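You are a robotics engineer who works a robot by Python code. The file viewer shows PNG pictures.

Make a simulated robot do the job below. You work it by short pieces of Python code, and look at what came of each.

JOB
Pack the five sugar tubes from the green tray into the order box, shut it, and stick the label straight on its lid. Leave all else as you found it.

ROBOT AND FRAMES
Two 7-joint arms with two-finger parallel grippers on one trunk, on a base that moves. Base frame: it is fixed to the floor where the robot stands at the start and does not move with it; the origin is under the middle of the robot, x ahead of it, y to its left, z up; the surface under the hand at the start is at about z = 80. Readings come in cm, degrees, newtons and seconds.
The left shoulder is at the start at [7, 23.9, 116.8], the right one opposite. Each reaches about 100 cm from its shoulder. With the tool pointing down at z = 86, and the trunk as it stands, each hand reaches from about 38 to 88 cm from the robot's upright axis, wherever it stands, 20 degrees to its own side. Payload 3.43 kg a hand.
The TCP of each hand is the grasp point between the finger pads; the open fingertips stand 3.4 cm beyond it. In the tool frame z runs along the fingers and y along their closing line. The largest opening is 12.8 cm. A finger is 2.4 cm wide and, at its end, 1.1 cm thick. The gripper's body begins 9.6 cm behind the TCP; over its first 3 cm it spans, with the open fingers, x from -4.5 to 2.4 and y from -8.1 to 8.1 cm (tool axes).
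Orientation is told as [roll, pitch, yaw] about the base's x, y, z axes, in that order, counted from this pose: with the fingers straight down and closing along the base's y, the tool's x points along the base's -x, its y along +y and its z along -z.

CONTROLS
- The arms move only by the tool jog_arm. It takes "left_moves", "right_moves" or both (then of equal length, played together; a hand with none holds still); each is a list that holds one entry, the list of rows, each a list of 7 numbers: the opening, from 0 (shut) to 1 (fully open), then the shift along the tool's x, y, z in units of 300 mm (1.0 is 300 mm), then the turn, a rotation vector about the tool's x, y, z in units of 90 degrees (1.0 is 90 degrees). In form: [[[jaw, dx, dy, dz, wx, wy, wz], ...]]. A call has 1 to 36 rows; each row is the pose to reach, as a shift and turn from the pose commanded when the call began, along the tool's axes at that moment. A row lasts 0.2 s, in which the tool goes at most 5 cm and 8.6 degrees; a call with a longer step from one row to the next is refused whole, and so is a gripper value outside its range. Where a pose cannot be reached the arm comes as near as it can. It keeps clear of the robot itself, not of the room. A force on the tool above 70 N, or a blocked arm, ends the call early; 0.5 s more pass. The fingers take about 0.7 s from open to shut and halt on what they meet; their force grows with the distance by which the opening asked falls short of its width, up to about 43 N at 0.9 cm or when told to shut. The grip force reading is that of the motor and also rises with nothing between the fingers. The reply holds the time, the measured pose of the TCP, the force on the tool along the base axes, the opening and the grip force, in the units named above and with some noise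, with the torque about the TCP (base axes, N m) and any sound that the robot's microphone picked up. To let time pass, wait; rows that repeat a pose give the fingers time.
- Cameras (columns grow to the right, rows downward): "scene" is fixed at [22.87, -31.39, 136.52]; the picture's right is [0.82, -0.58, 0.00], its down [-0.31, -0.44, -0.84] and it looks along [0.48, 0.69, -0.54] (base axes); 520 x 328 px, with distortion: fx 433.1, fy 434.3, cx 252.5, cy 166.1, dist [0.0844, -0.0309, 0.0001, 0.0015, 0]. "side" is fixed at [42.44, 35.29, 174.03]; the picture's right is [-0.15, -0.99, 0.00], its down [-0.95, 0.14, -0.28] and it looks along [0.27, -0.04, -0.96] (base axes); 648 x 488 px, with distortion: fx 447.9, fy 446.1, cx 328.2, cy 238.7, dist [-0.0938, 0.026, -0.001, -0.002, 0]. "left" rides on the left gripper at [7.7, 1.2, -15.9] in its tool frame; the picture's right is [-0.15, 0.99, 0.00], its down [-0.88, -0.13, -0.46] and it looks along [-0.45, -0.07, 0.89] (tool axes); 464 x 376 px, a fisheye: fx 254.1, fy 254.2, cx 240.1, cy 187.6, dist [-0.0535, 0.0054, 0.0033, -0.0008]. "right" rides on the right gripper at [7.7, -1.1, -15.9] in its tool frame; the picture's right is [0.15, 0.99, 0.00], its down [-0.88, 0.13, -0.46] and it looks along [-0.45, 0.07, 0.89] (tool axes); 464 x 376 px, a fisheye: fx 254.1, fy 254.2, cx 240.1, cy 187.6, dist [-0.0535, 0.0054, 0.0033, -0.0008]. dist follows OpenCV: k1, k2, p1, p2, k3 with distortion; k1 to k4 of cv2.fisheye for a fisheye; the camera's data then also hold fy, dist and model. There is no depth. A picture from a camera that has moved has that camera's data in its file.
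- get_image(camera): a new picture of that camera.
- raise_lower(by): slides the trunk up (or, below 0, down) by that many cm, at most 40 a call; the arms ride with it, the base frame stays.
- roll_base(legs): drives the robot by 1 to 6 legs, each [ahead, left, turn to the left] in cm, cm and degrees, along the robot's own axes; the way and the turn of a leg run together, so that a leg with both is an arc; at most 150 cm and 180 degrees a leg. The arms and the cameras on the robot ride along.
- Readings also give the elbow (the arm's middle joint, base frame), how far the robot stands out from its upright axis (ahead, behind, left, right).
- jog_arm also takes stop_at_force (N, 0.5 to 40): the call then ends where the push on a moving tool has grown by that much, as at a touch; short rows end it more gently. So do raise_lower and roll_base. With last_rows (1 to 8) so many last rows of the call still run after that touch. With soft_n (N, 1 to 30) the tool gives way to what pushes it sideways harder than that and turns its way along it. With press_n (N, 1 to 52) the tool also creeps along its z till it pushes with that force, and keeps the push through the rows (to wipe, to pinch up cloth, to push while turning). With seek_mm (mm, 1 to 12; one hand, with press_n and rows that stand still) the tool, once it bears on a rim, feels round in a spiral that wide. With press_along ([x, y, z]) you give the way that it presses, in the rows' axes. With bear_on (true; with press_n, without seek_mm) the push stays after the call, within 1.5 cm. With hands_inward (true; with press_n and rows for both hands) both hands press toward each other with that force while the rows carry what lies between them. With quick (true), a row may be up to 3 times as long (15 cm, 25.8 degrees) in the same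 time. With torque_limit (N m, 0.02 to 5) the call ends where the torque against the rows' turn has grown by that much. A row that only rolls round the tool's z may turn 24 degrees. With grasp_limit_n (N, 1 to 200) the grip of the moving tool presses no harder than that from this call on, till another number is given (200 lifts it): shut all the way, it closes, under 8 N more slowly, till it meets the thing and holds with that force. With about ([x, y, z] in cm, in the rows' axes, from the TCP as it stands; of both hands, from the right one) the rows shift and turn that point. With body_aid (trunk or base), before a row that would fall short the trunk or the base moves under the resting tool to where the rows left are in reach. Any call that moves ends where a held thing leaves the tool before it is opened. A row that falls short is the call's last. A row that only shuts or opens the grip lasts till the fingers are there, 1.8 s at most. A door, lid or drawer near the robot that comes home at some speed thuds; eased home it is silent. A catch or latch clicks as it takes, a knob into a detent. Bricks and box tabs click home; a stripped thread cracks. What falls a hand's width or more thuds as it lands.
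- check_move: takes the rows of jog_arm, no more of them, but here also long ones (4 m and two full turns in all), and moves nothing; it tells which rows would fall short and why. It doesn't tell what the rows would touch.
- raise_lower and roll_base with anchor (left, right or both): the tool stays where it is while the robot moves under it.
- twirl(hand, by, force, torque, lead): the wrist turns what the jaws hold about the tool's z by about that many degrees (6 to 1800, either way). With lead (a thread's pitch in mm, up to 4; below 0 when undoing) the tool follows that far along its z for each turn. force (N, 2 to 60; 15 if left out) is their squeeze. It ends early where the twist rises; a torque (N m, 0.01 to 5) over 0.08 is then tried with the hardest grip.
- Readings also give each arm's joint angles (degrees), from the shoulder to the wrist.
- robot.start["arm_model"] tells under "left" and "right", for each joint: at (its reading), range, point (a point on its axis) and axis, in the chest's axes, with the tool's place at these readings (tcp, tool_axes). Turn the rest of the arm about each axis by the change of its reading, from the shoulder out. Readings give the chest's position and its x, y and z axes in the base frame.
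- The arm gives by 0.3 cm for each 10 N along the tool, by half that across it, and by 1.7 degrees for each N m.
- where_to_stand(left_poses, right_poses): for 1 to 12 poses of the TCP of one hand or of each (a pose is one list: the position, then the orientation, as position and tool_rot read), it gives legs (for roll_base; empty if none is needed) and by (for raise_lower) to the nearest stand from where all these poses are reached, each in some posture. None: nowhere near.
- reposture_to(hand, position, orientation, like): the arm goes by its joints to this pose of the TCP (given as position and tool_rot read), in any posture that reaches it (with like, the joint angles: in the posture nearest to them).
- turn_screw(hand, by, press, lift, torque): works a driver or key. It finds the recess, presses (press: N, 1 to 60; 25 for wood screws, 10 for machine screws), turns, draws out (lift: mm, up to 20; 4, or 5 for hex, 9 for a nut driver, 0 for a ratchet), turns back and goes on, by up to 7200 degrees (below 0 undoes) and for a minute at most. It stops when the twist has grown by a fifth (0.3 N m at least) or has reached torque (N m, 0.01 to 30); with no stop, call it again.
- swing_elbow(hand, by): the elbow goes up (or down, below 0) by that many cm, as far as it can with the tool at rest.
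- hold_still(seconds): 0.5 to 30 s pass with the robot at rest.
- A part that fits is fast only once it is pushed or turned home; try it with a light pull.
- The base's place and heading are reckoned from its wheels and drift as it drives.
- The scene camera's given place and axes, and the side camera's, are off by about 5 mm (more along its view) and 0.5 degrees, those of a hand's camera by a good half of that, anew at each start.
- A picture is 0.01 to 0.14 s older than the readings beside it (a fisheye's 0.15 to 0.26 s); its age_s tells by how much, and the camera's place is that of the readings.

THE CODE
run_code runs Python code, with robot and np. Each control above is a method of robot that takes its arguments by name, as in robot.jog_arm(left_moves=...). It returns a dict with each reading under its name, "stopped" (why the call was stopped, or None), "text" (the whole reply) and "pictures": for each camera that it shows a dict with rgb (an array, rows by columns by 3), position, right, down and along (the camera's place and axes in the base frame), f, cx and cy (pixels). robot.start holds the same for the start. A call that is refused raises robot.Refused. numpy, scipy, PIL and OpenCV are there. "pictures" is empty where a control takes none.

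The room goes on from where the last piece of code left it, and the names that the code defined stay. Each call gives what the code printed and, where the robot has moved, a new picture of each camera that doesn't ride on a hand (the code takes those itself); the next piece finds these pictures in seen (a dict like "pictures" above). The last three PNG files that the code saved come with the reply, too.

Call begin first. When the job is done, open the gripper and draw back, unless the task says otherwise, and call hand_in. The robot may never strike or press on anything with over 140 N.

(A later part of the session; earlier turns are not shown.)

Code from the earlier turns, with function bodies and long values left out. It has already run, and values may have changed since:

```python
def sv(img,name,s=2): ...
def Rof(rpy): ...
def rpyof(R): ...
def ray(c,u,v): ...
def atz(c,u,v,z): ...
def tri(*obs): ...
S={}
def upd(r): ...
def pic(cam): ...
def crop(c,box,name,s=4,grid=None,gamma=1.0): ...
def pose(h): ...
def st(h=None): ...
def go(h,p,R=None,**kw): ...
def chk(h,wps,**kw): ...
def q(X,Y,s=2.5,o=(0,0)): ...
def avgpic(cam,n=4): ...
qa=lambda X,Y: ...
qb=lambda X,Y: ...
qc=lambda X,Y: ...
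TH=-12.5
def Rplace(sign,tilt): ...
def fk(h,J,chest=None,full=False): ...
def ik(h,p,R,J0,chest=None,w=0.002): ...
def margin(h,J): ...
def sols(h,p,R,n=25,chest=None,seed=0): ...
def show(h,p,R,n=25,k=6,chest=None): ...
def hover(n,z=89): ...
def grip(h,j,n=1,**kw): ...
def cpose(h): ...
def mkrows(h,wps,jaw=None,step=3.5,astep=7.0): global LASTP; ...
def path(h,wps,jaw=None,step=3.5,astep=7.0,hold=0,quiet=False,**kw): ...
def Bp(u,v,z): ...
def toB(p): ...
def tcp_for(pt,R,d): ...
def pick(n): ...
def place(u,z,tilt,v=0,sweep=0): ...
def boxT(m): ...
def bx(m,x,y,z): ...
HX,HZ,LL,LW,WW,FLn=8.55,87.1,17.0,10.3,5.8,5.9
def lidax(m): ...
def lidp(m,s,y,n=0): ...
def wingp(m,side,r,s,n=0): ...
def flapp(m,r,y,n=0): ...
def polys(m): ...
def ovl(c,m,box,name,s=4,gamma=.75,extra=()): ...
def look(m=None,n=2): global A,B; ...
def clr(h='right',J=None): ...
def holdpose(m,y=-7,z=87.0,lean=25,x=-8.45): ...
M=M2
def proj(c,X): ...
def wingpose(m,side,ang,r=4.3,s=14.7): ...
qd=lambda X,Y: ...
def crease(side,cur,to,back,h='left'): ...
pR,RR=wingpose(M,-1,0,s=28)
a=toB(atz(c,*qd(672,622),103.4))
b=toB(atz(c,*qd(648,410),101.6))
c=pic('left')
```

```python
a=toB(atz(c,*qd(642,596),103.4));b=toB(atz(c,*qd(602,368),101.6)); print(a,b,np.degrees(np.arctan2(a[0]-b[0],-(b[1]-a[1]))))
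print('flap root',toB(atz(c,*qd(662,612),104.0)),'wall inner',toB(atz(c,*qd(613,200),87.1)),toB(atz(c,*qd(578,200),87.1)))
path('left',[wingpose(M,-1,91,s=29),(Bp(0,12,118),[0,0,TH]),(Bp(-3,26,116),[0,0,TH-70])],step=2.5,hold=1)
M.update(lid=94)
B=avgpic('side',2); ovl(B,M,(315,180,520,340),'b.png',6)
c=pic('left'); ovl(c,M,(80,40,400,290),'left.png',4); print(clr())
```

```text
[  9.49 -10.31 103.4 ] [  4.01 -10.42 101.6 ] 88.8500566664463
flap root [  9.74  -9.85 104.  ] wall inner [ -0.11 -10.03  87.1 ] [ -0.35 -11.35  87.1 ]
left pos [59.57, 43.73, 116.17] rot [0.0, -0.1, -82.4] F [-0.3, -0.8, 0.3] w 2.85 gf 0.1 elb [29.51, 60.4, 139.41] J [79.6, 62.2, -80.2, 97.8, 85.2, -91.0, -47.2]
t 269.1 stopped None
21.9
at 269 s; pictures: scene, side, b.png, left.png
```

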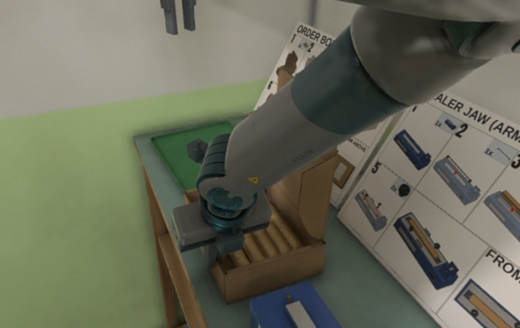

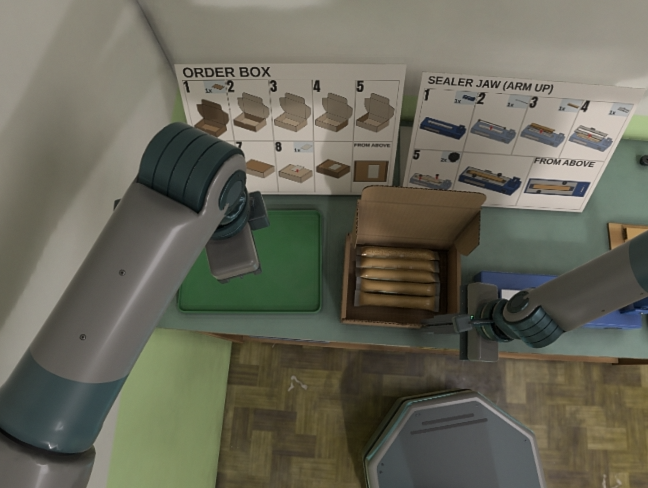

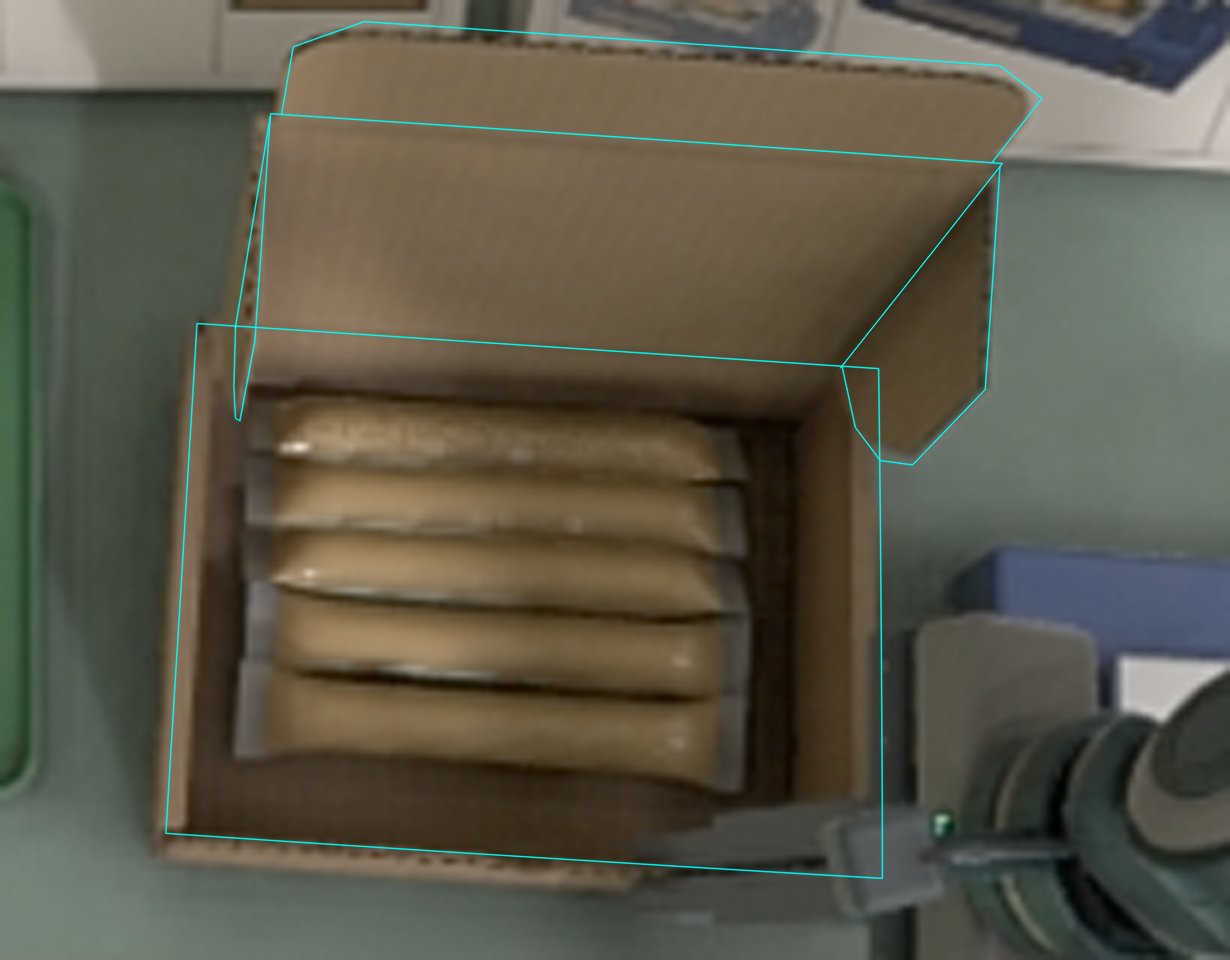

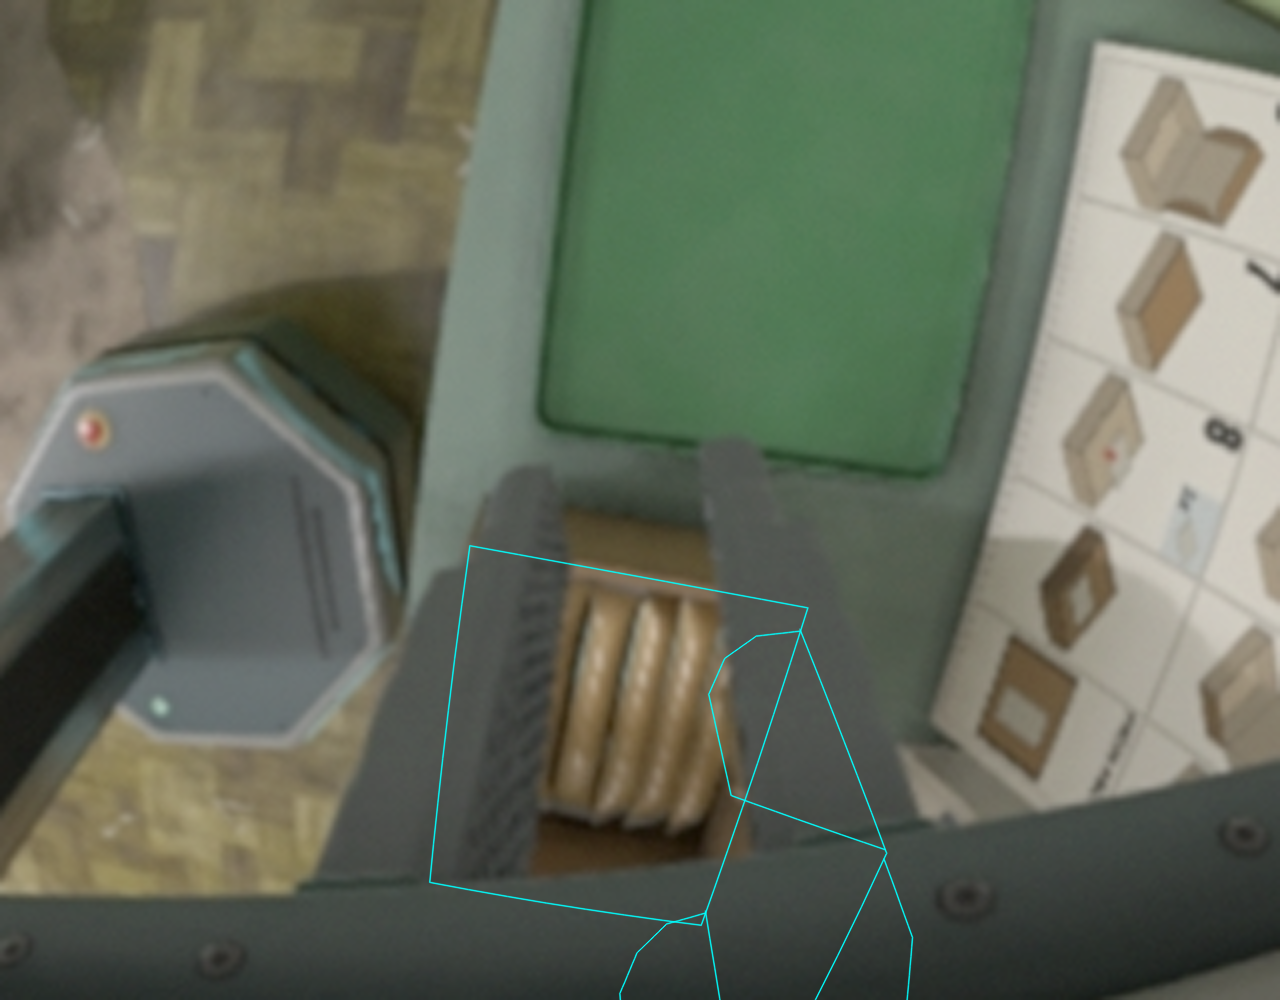

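```python
M.update(lid=93.6,v=0.45,wr=89,wl=90)
def flappose(m,ang,r=5.6,y=4):
    mm=dict(m,fl=ang); p=flapp(mm,r,y); h,es,ey,en=lidax(m); a=np.radians(ang)
    z=-(es*np.cos(a)+en*np.sin(a)); x=ey
    return p,np.c_[x,np.cross(z,x),z]
chk('left',[flappose(M,0,13),flappose(M,0)]+[flappose(M,a) for a in range(15,106,15)]+[flappose(M,62),flappose(M,62,13)])
J=np.array(S['left_joint angles'])
for a in range(0,106,15):
    p,R=flappose(M,a); J,e=ik('left',p,R,J); print(a,J.round(),round(e,2),fk('left',J,full=True)[2][3].round())
go('left',*flappose(M,0,12),jaw=0.25,step=2.5,hold=2)
c=pic('left'); ovl(c,M,(80,40,400,290),'left.png',4); print(clr())
```

```text
every row is in reach
0 [ 78.  31. -85.  81.  82. -90. -53.] 0.0 [ 45.  43. 135.]
15 [ 75.  39. -83.  98.  69. -81. -43.] 0.0 [ 41.  49. 134.]
30 [ 69.  45. -82. 112.  52. -73. -33.] 0.0 [ 38.  52. 132.]
45 [ 61.  50. -81. 120.  30. -67. -24.] 0.0 [ 34.  55. 129.]
60 [ 49.  52. -79. 123.   4. -61. -15.] 0.0 [ 30.  56. 125.]
75 [ 38.  52. -77. 120. -25. -55.  -3.] 0.0 [ 26.  56. 121.]
90 [ 30.  49. -76. 112. -55. -53.  16.] 0.0 [ 23.  54. 117.]
105 [ 29.  44. -80.  99. -81. -60.  37.] 0.0 [ 23.  52. 114.]
left pos [67.7, 19.81, 116.26] rot [-3.6, 0.1, -102.4] F [-0.5, 0.6, -0.2] w 3.17 gf 0.1 elb [45.12, 43.41, 138.93] J [82.6, 31.3, -82.4, 83.4, 85.3, -95.7, -50.8]
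t 271.8 stopped None
21.8
at 272 s; pictures: scene, side, left.png
```

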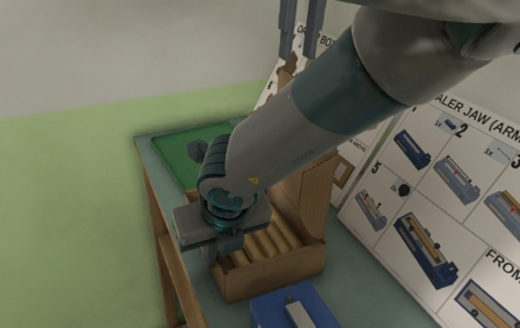

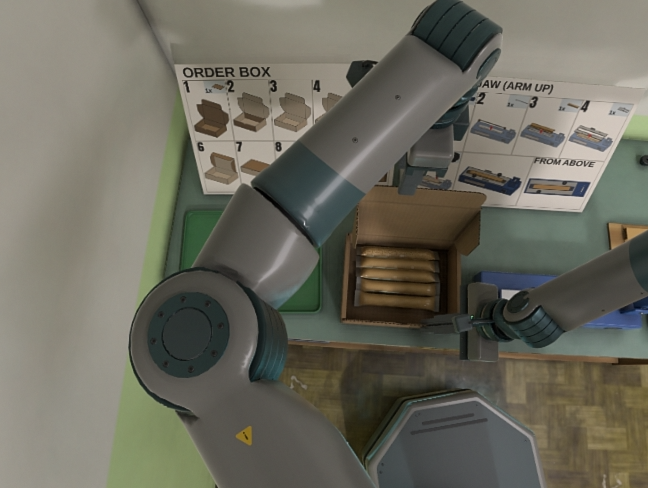

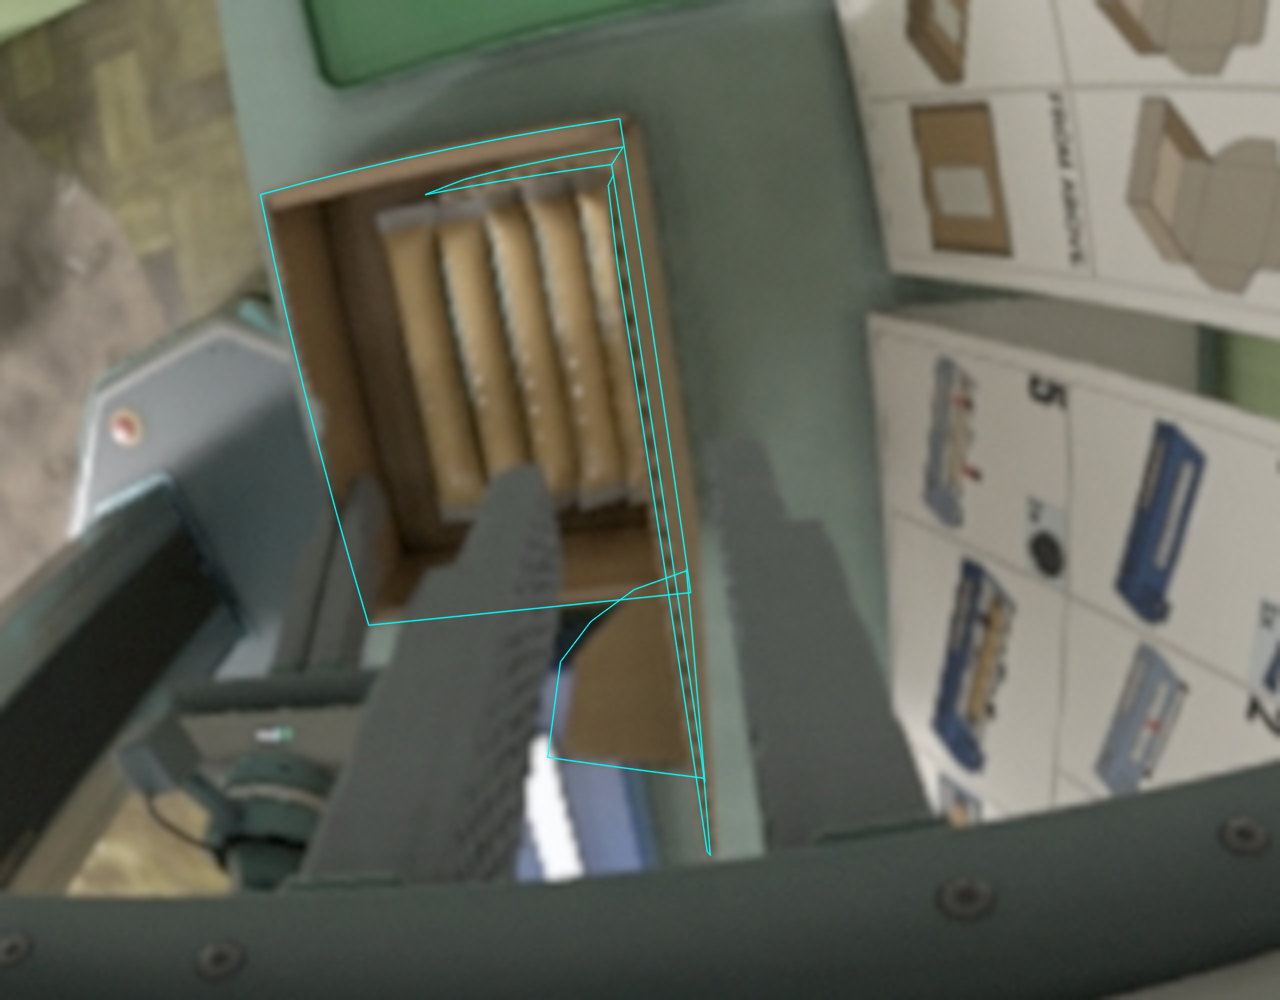

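```python
WW=5.5
go('left',*flappose(M,0),step=1.0,stop_at_force=3); assert S['stopped'] is None
grip('left',0.04,n=2)
for a0,a1 in((0,40),(40,75)):
    path('left',[flappose(M,a) for a in np.arange(a0+2.5,a1+1,2.5)],hold=3); print(a1,S['left_ft_torque'],S['right_wrist_force'],clr())
c=pic('left'); ovl(c,dict(M,fl=75),(0,0,464,376),'left.png',2)
B=avgpic('side',2); ovl(B,dict(M,fl=75),(315,180,520,340),'b.png',5)
```

```text
left pos [67.55, 20.0, 109.49] rot [-3.6, 0.0, -102.4] F [-0.1, 0.1, 0.1] w 3.17 gf 0.1 elb [44.44, 43.52, 135.33] J [77.2, 31.4, -83.6, 82.4, 81.2, -90.9, -51.8]
t 274.9 stopped None
left pos [67.5, 20.05, 109.46] rot [-3.7, -0.1, -102.3] F [0.0, 0.0, -0.7] w 0.5 gf 0.0 elb [44.33, 43.46, 134.87] J [77.1, 31.5, -83.5, 82.4, 81.3, -90.9, -52.0]
t 276.9 stopped None
left pos [63.68, 20.79, 108.77] rot [36.1, 0.2, -102.5] F [-0.9, 1.9, 5.9] w 0.71 gf 7.7 elb [35.16, 53.57, 130.75] J [65.4, 48.6, -83.5, 118.8, 37.6, -69.2, -25.9]
t 280.7 stopped None
40 [0.11, 0.17, 0.04] [1.4, 0.8, 1.2] 21.9
left pos [61.69, 21.15, 105.98] rot [71.3, 0.2, -102.6] F [-0.6, -0.3, 1.8] w 0.62 gf 4.6 elb [25.67, 55.72, 121.23] J [39.5, 52.2, -79.1, 121.2, -25.4, -55.9, -1.3]
t 284.2 stopped None
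75 [-0.02, 0.13, -0.08] [-0.2, -0.7, 0.0] 21.6
at 284 s; pictures: scene, side, left.png, b.png
```

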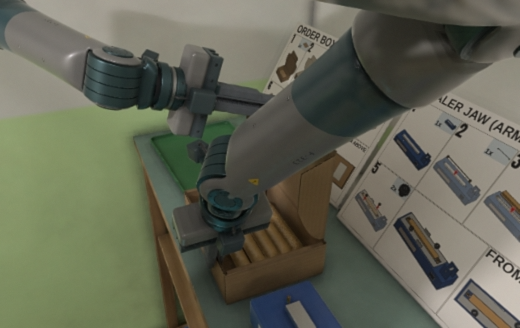

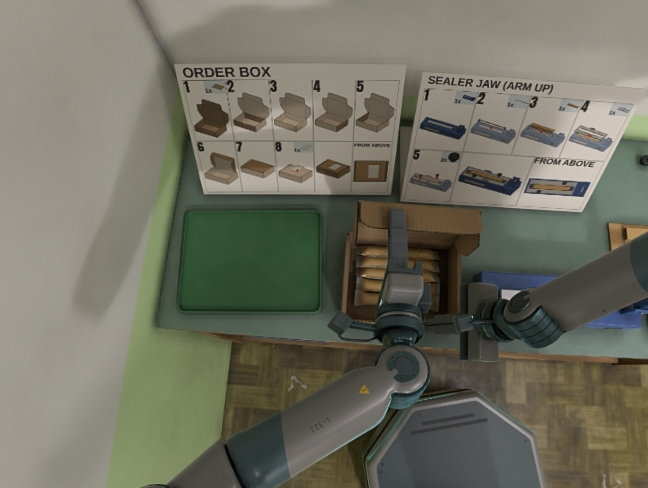

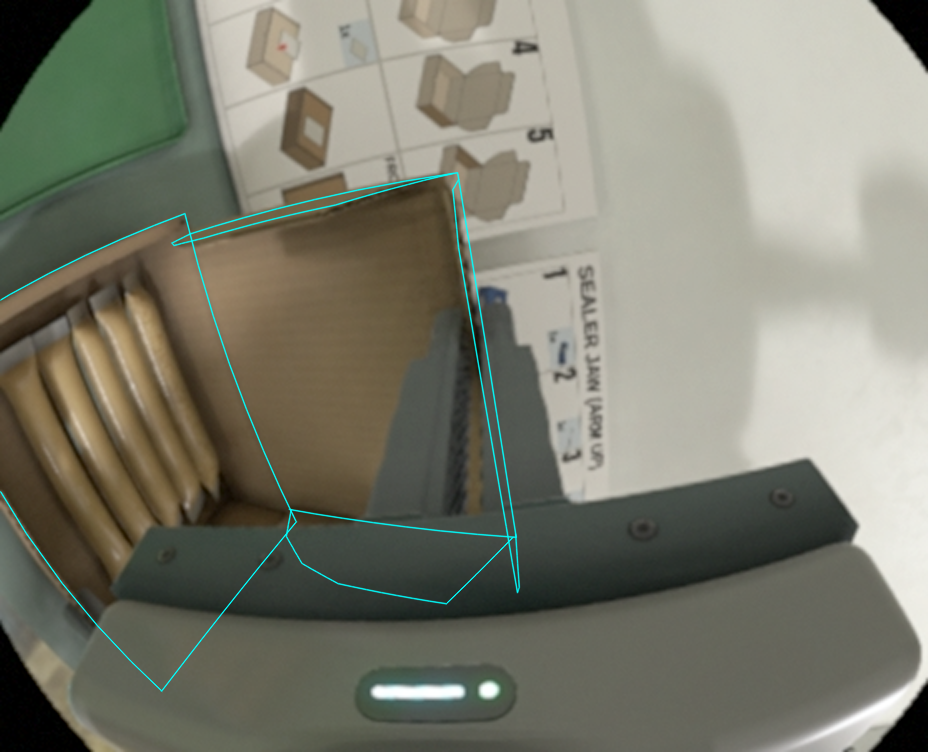

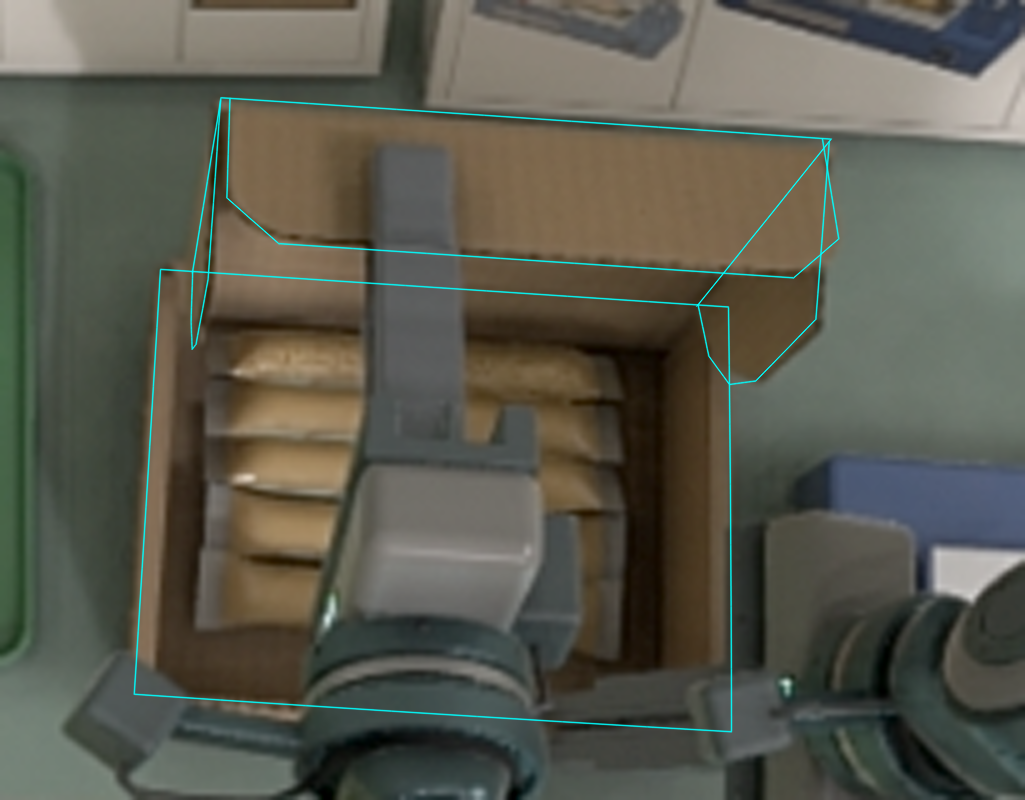

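```python
path('left',[flappose(M,a) for a in np.arange(77.5,111,2.5)],hold=3,stop_at_force=12); print(S['left_ft_torque'],S['right_wrist_force'],clr())
c=pic('left'); ovl(c,dict(M,fl=110),(0,0,464,376),'a.png',2)
path('left',[flappose(M,a) for a in np.arange(106,65,-4)],hold=1)
grip('left',0.2,n=2)
go('left',*flappose(M,66,13),step=1.5,hold=1)
M['fl']=62
c=pic('left'); ovl(c,M,(80,40,400,290),'left.png',4)
B=avgpic('side',2); ovl(B,M,(315,180,520,340),'b.png',5)
```

```text
left pos [61.84, 21.25, 102.26] rot [106.0, 0.1, -103.1] F [-1.3, -1.5, 2.6] w 0.58 gf 3.1 elb [22.02, 49.82, 112.8] J [24.9, 41.5, -75.1, 94.0, -90.2, -60.2, 42.4]
t 287.8 stopped None
[0.04, 0.11, 0.03] [1.1, 1.2, 0.6] 21.6
left pos [61.9, 21.16, 105.66] rot [72.2, -0.1, -102.3] F [0.0, -0.4, 0.9] w 0.53 gf 0.2 elb [25.0, 55.56, 120.49] J [37.3, 51.6, -76.9, 120.5, -26.8, -55.0, -1.5]
t 290.3 stopped stopped in row 11 (left hand): the held thing left the tool; the commanded pose is now the measured one
left pos [61.95, 21.18, 105.62] rot [72.4, 0.3, -102.3] F [0.4, 0.2, 0.3] w 2.51 gf 0.0 elb [25.08, 55.63, 120.42] J [37.3, 51.6, -76.9, 120.4, -27.2, -55.0, -1.6]
t 291.0 stopped None
left pos [55.69, 22.63, 110.04] rot [62.5, -0.3, -102.6] F [-0.1, -0.1, 0.3] w 2.51 gf 0.1 elb [24.05, 59.16, 124.93] J [41.5, 58.9, -77.6, 136.1, -9.3, -64.5, -9.9]
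t 292.8 stopped None
at 293 s; pictures: scene, side, a.png, left.png, b.png
```

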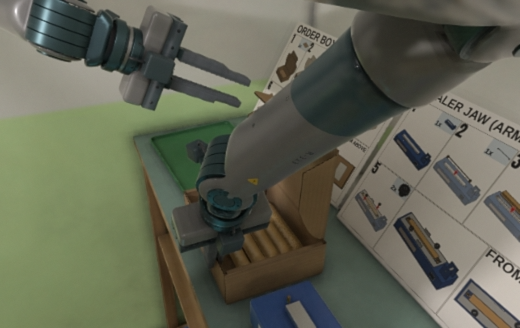

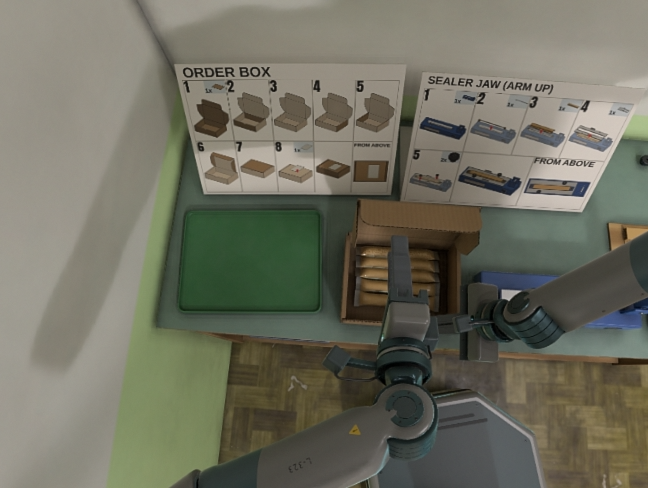

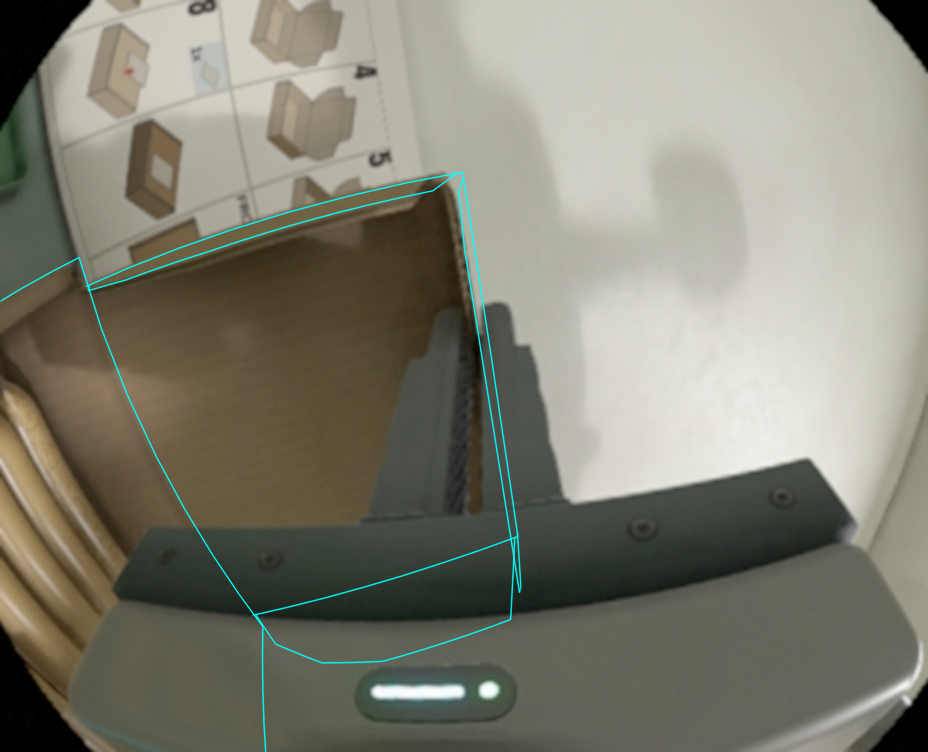

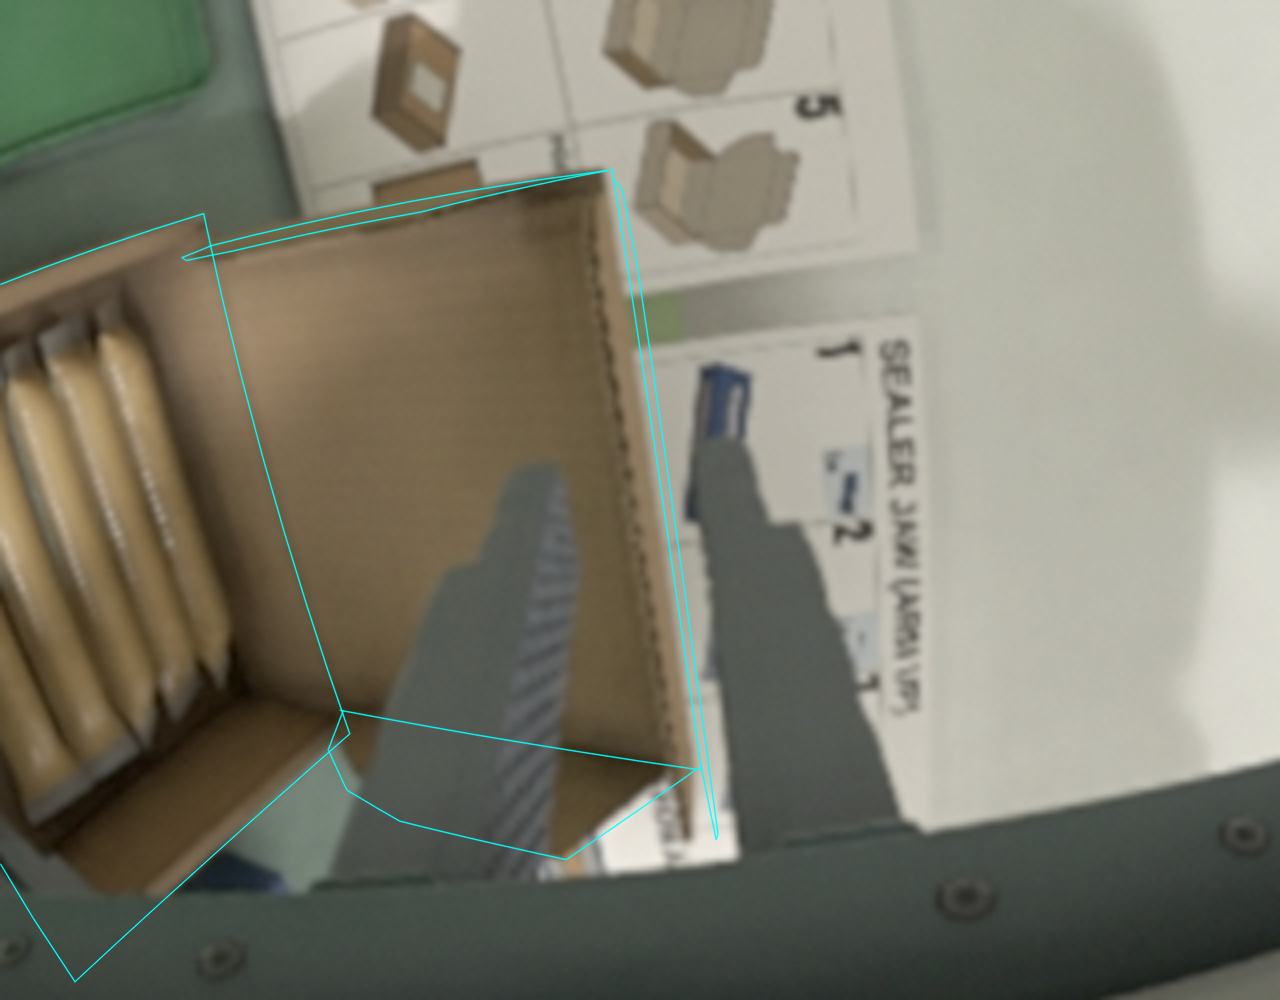

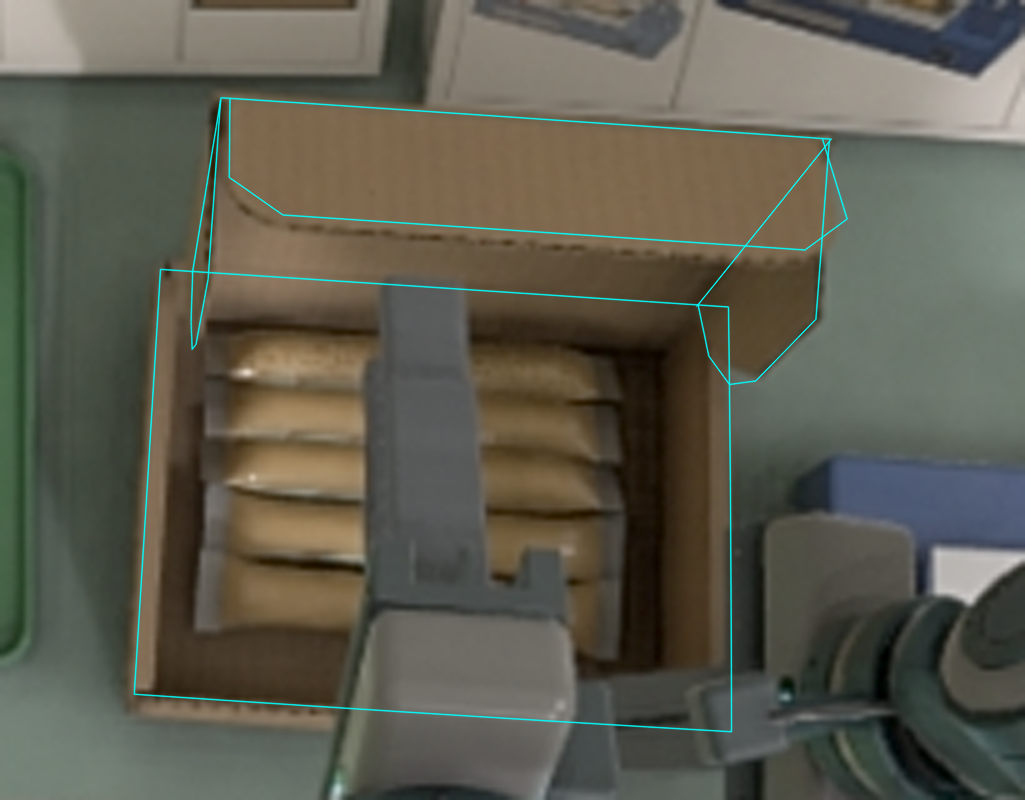

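```python
M.update(fl=70,lid=93.8)
def pinch(m,th,rc=4.5,y=1.5,ds=0,back=0.5):
    a=np.radians(th); nf=rc*np.sin(a)-0.15*np.cos(a); sf=LL+rc*np.cos(a)+0.15*np.sin(a)
    w=nf+back; h,es,ey,en=lidax(m); z=-es
    return lidp(m,sf+3.4+ds,y,nf-w/2),np.c_[ey,np.cross(z,ey),z],w/12.82
p,R,j=pinch(M,90,ds=5)
path('left',[(Bp(1,4,116),flappose(M,30)[1]),(p,R)],jaw=j,step=2.5,astep=6,hold=2)
c=pic('left'); ovl(c,M,(80,40,400,290),'left.png',4); print(clr())
```

```text
left pos [65.35, 18.03, 112.79] rot [-3.9, -0.1, -102.5] F [0.0, -0.1, 0.2] w 5.02 gf 0.1 elb [44.42, 43.53, 134.59] J [76.4, 31.1, -77.8, 87.9, 80.8, -97.2, -47.1]
t 295.9 stopped None
21.6
at 296 s; pictures: scene, side, left.png
```

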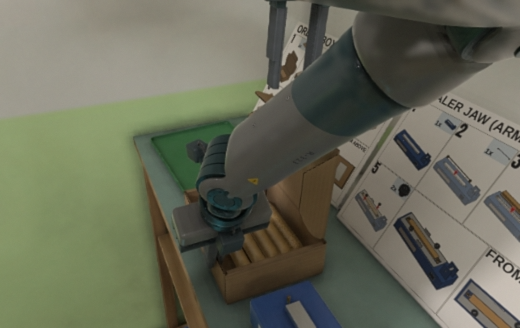

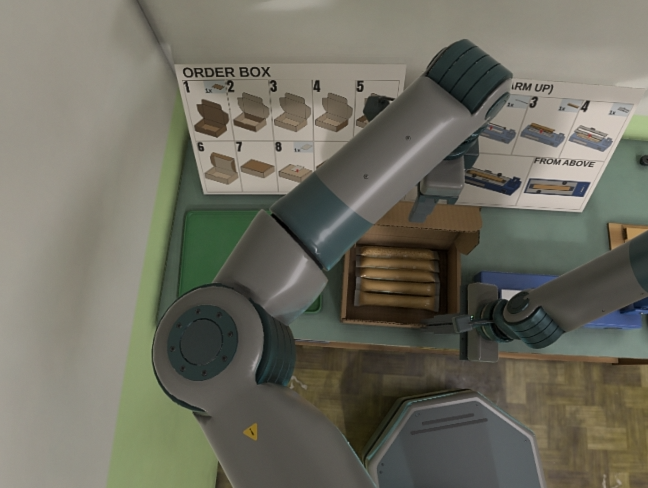

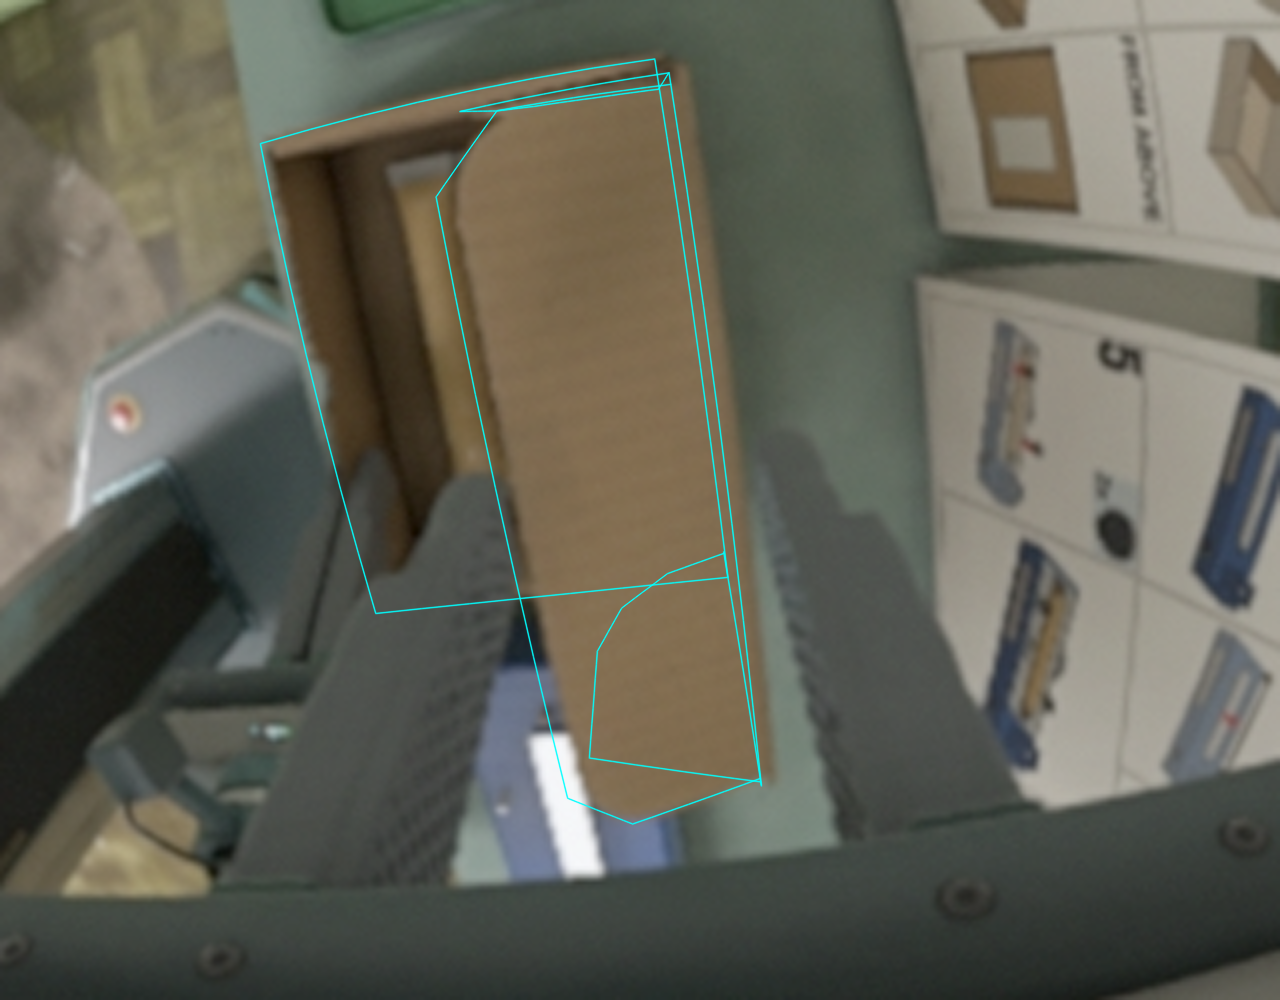

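```python
M.update(lid=94.8); FLn=5.7
p,R,j=pinch(M,90,rc=4.2,ds=3,back=.9); go('left',p,R,jaw=j,hold=1,quiet=True)
path('left',[pinch(M,90,rc=4.2,ds=d,back=.9) for d in(2.4,1.8,1.2,.6,0)]+[pinch(M,a,rc=4.2,back=.9) for a in np.arange(95,126,5)],hold=2,stop_at_force=8)
print(S['left_ft_torque'],S['right_wrist_force'])
c=pic('left'); ovl(c,dict(M,fl=125),(80,0,400,290),'left.png',4)
c=pic('right'); ovl(c,None,(0,0,464,376),'right.png',2)
```

```text
left pos [65.74, 17.72, 105.32] rot [-5.1, 0.1, -102.4] F [-0.5, 0.2, 4.1] w 4.48 gf 0.5 elb [44.4, 41.97, 131.03] J [71.1, 28.9, -79.8, 82.5, 76.6, -92.5, -50.1]
t 299.9 stopped None
[0.02, 0.13, 0.03] [0.8, 0.7, -0.7]
at 300 s; pictures: scene, side, left.png, right.png
```

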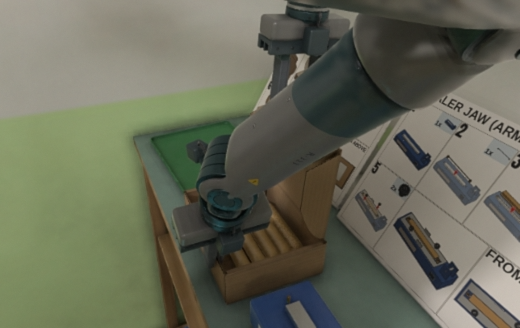

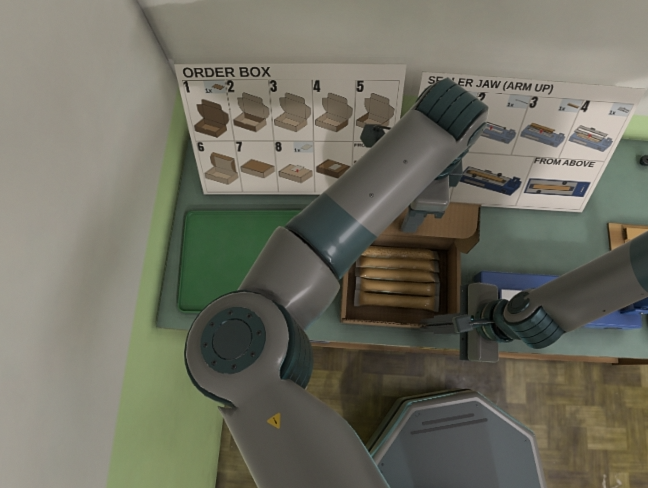

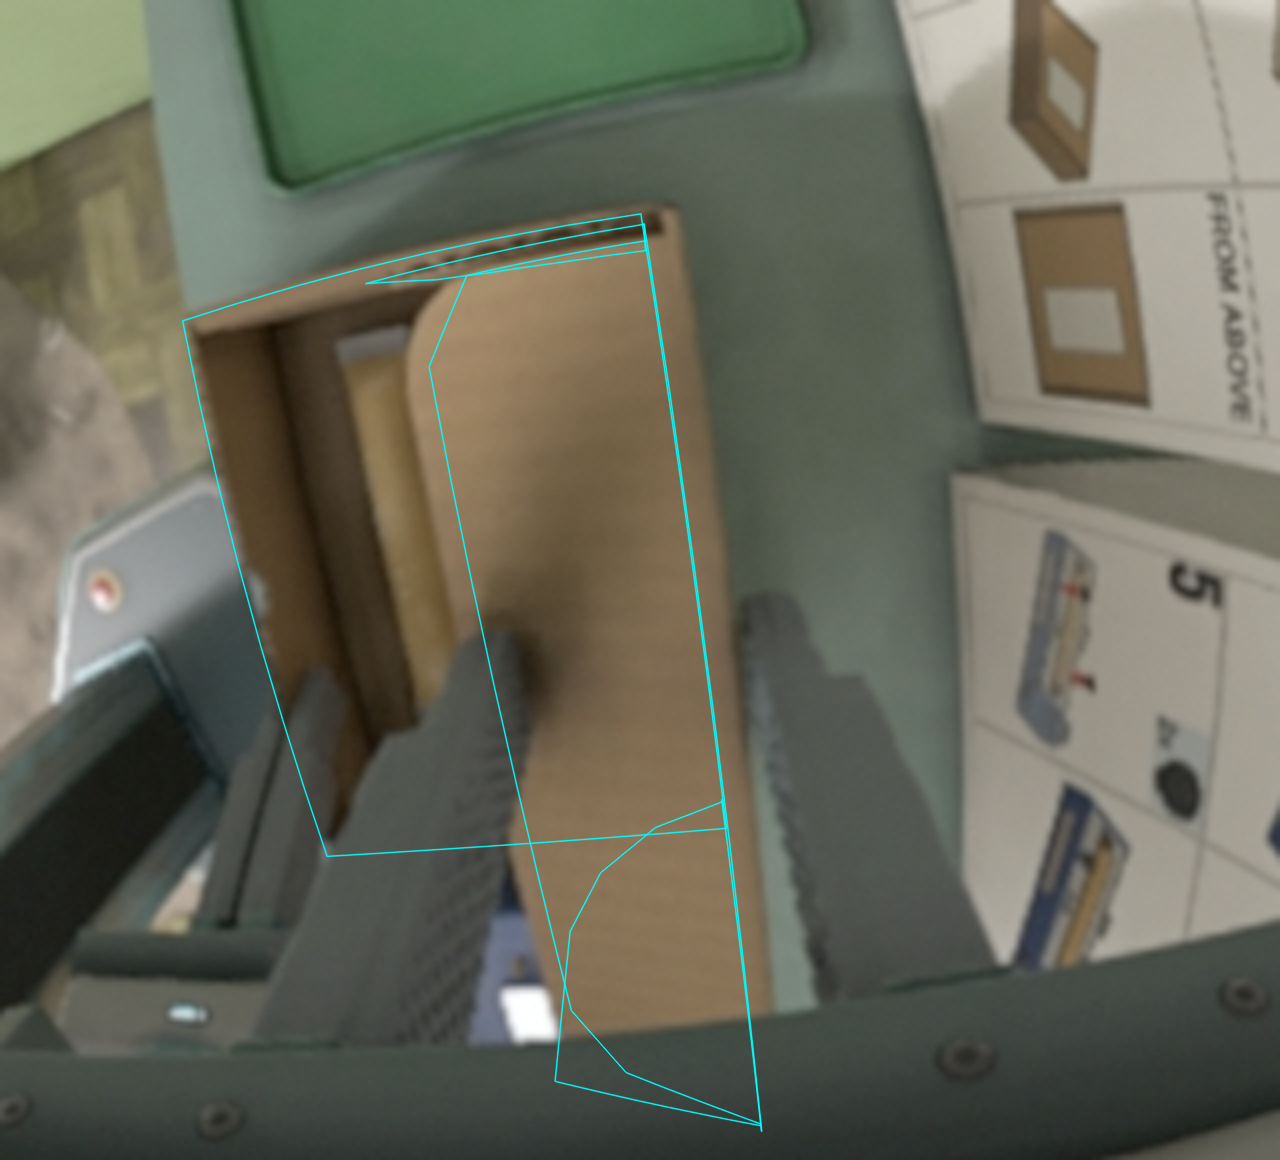

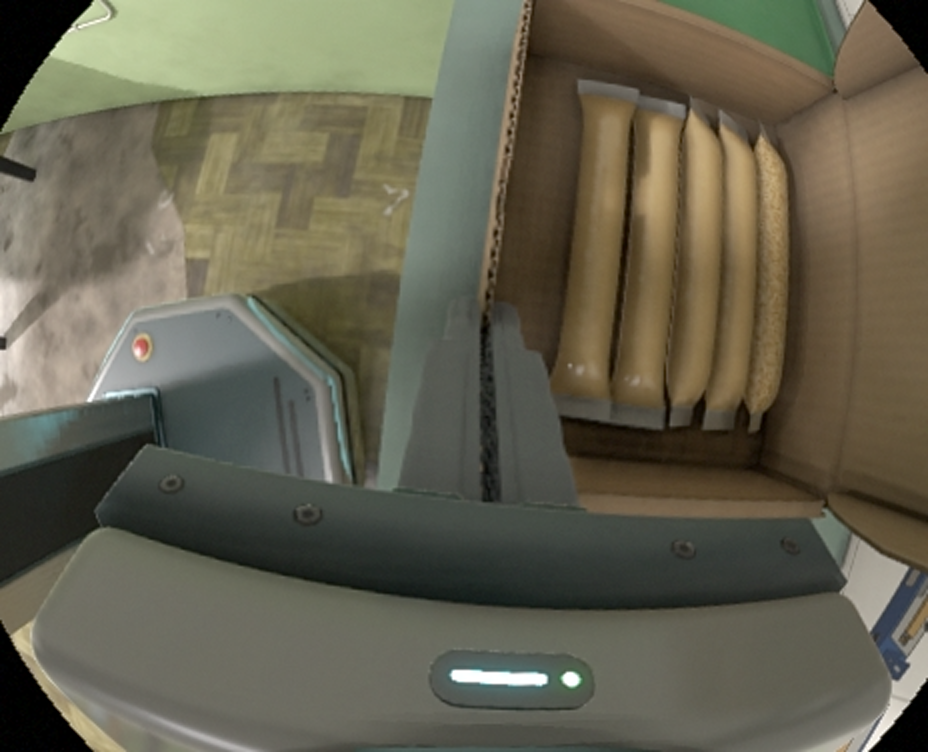

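```python
path('left',[pinch(M,a,rc=4.2,back=.9,ds=-.25) for a in np.arange(129,146,4)],hold=3,stop_at_force=8)
print(S['left_ft_torque'],S['right_wrist_force'])
c=pic('left'); ovl(c,dict(M,fl=140,lid=96),(80,0,400,290),'left.png',4)
A=avgpic('scene',2); ovl(A,dict(M,fl=140,lid=96),(240,100,370,260),'a.png',6)
```

```text
left pos [66.04, 17.85, 104.11] rot [-5.0, -0.2, -102.4] F [-0.3, 0.6, 6.8] w 3.46 gf 2.0 elb [44.08, 41.61, 130.33] J [70.1, 28.5, -79.9, 81.0, 75.8, -91.2, -51.2]
t 301.7 stopped None
[0.01, 0.11, -0.01] [1.0, 0.9, -0.4]
at 302 s; pictures: scene, side, left.png, a.png
```

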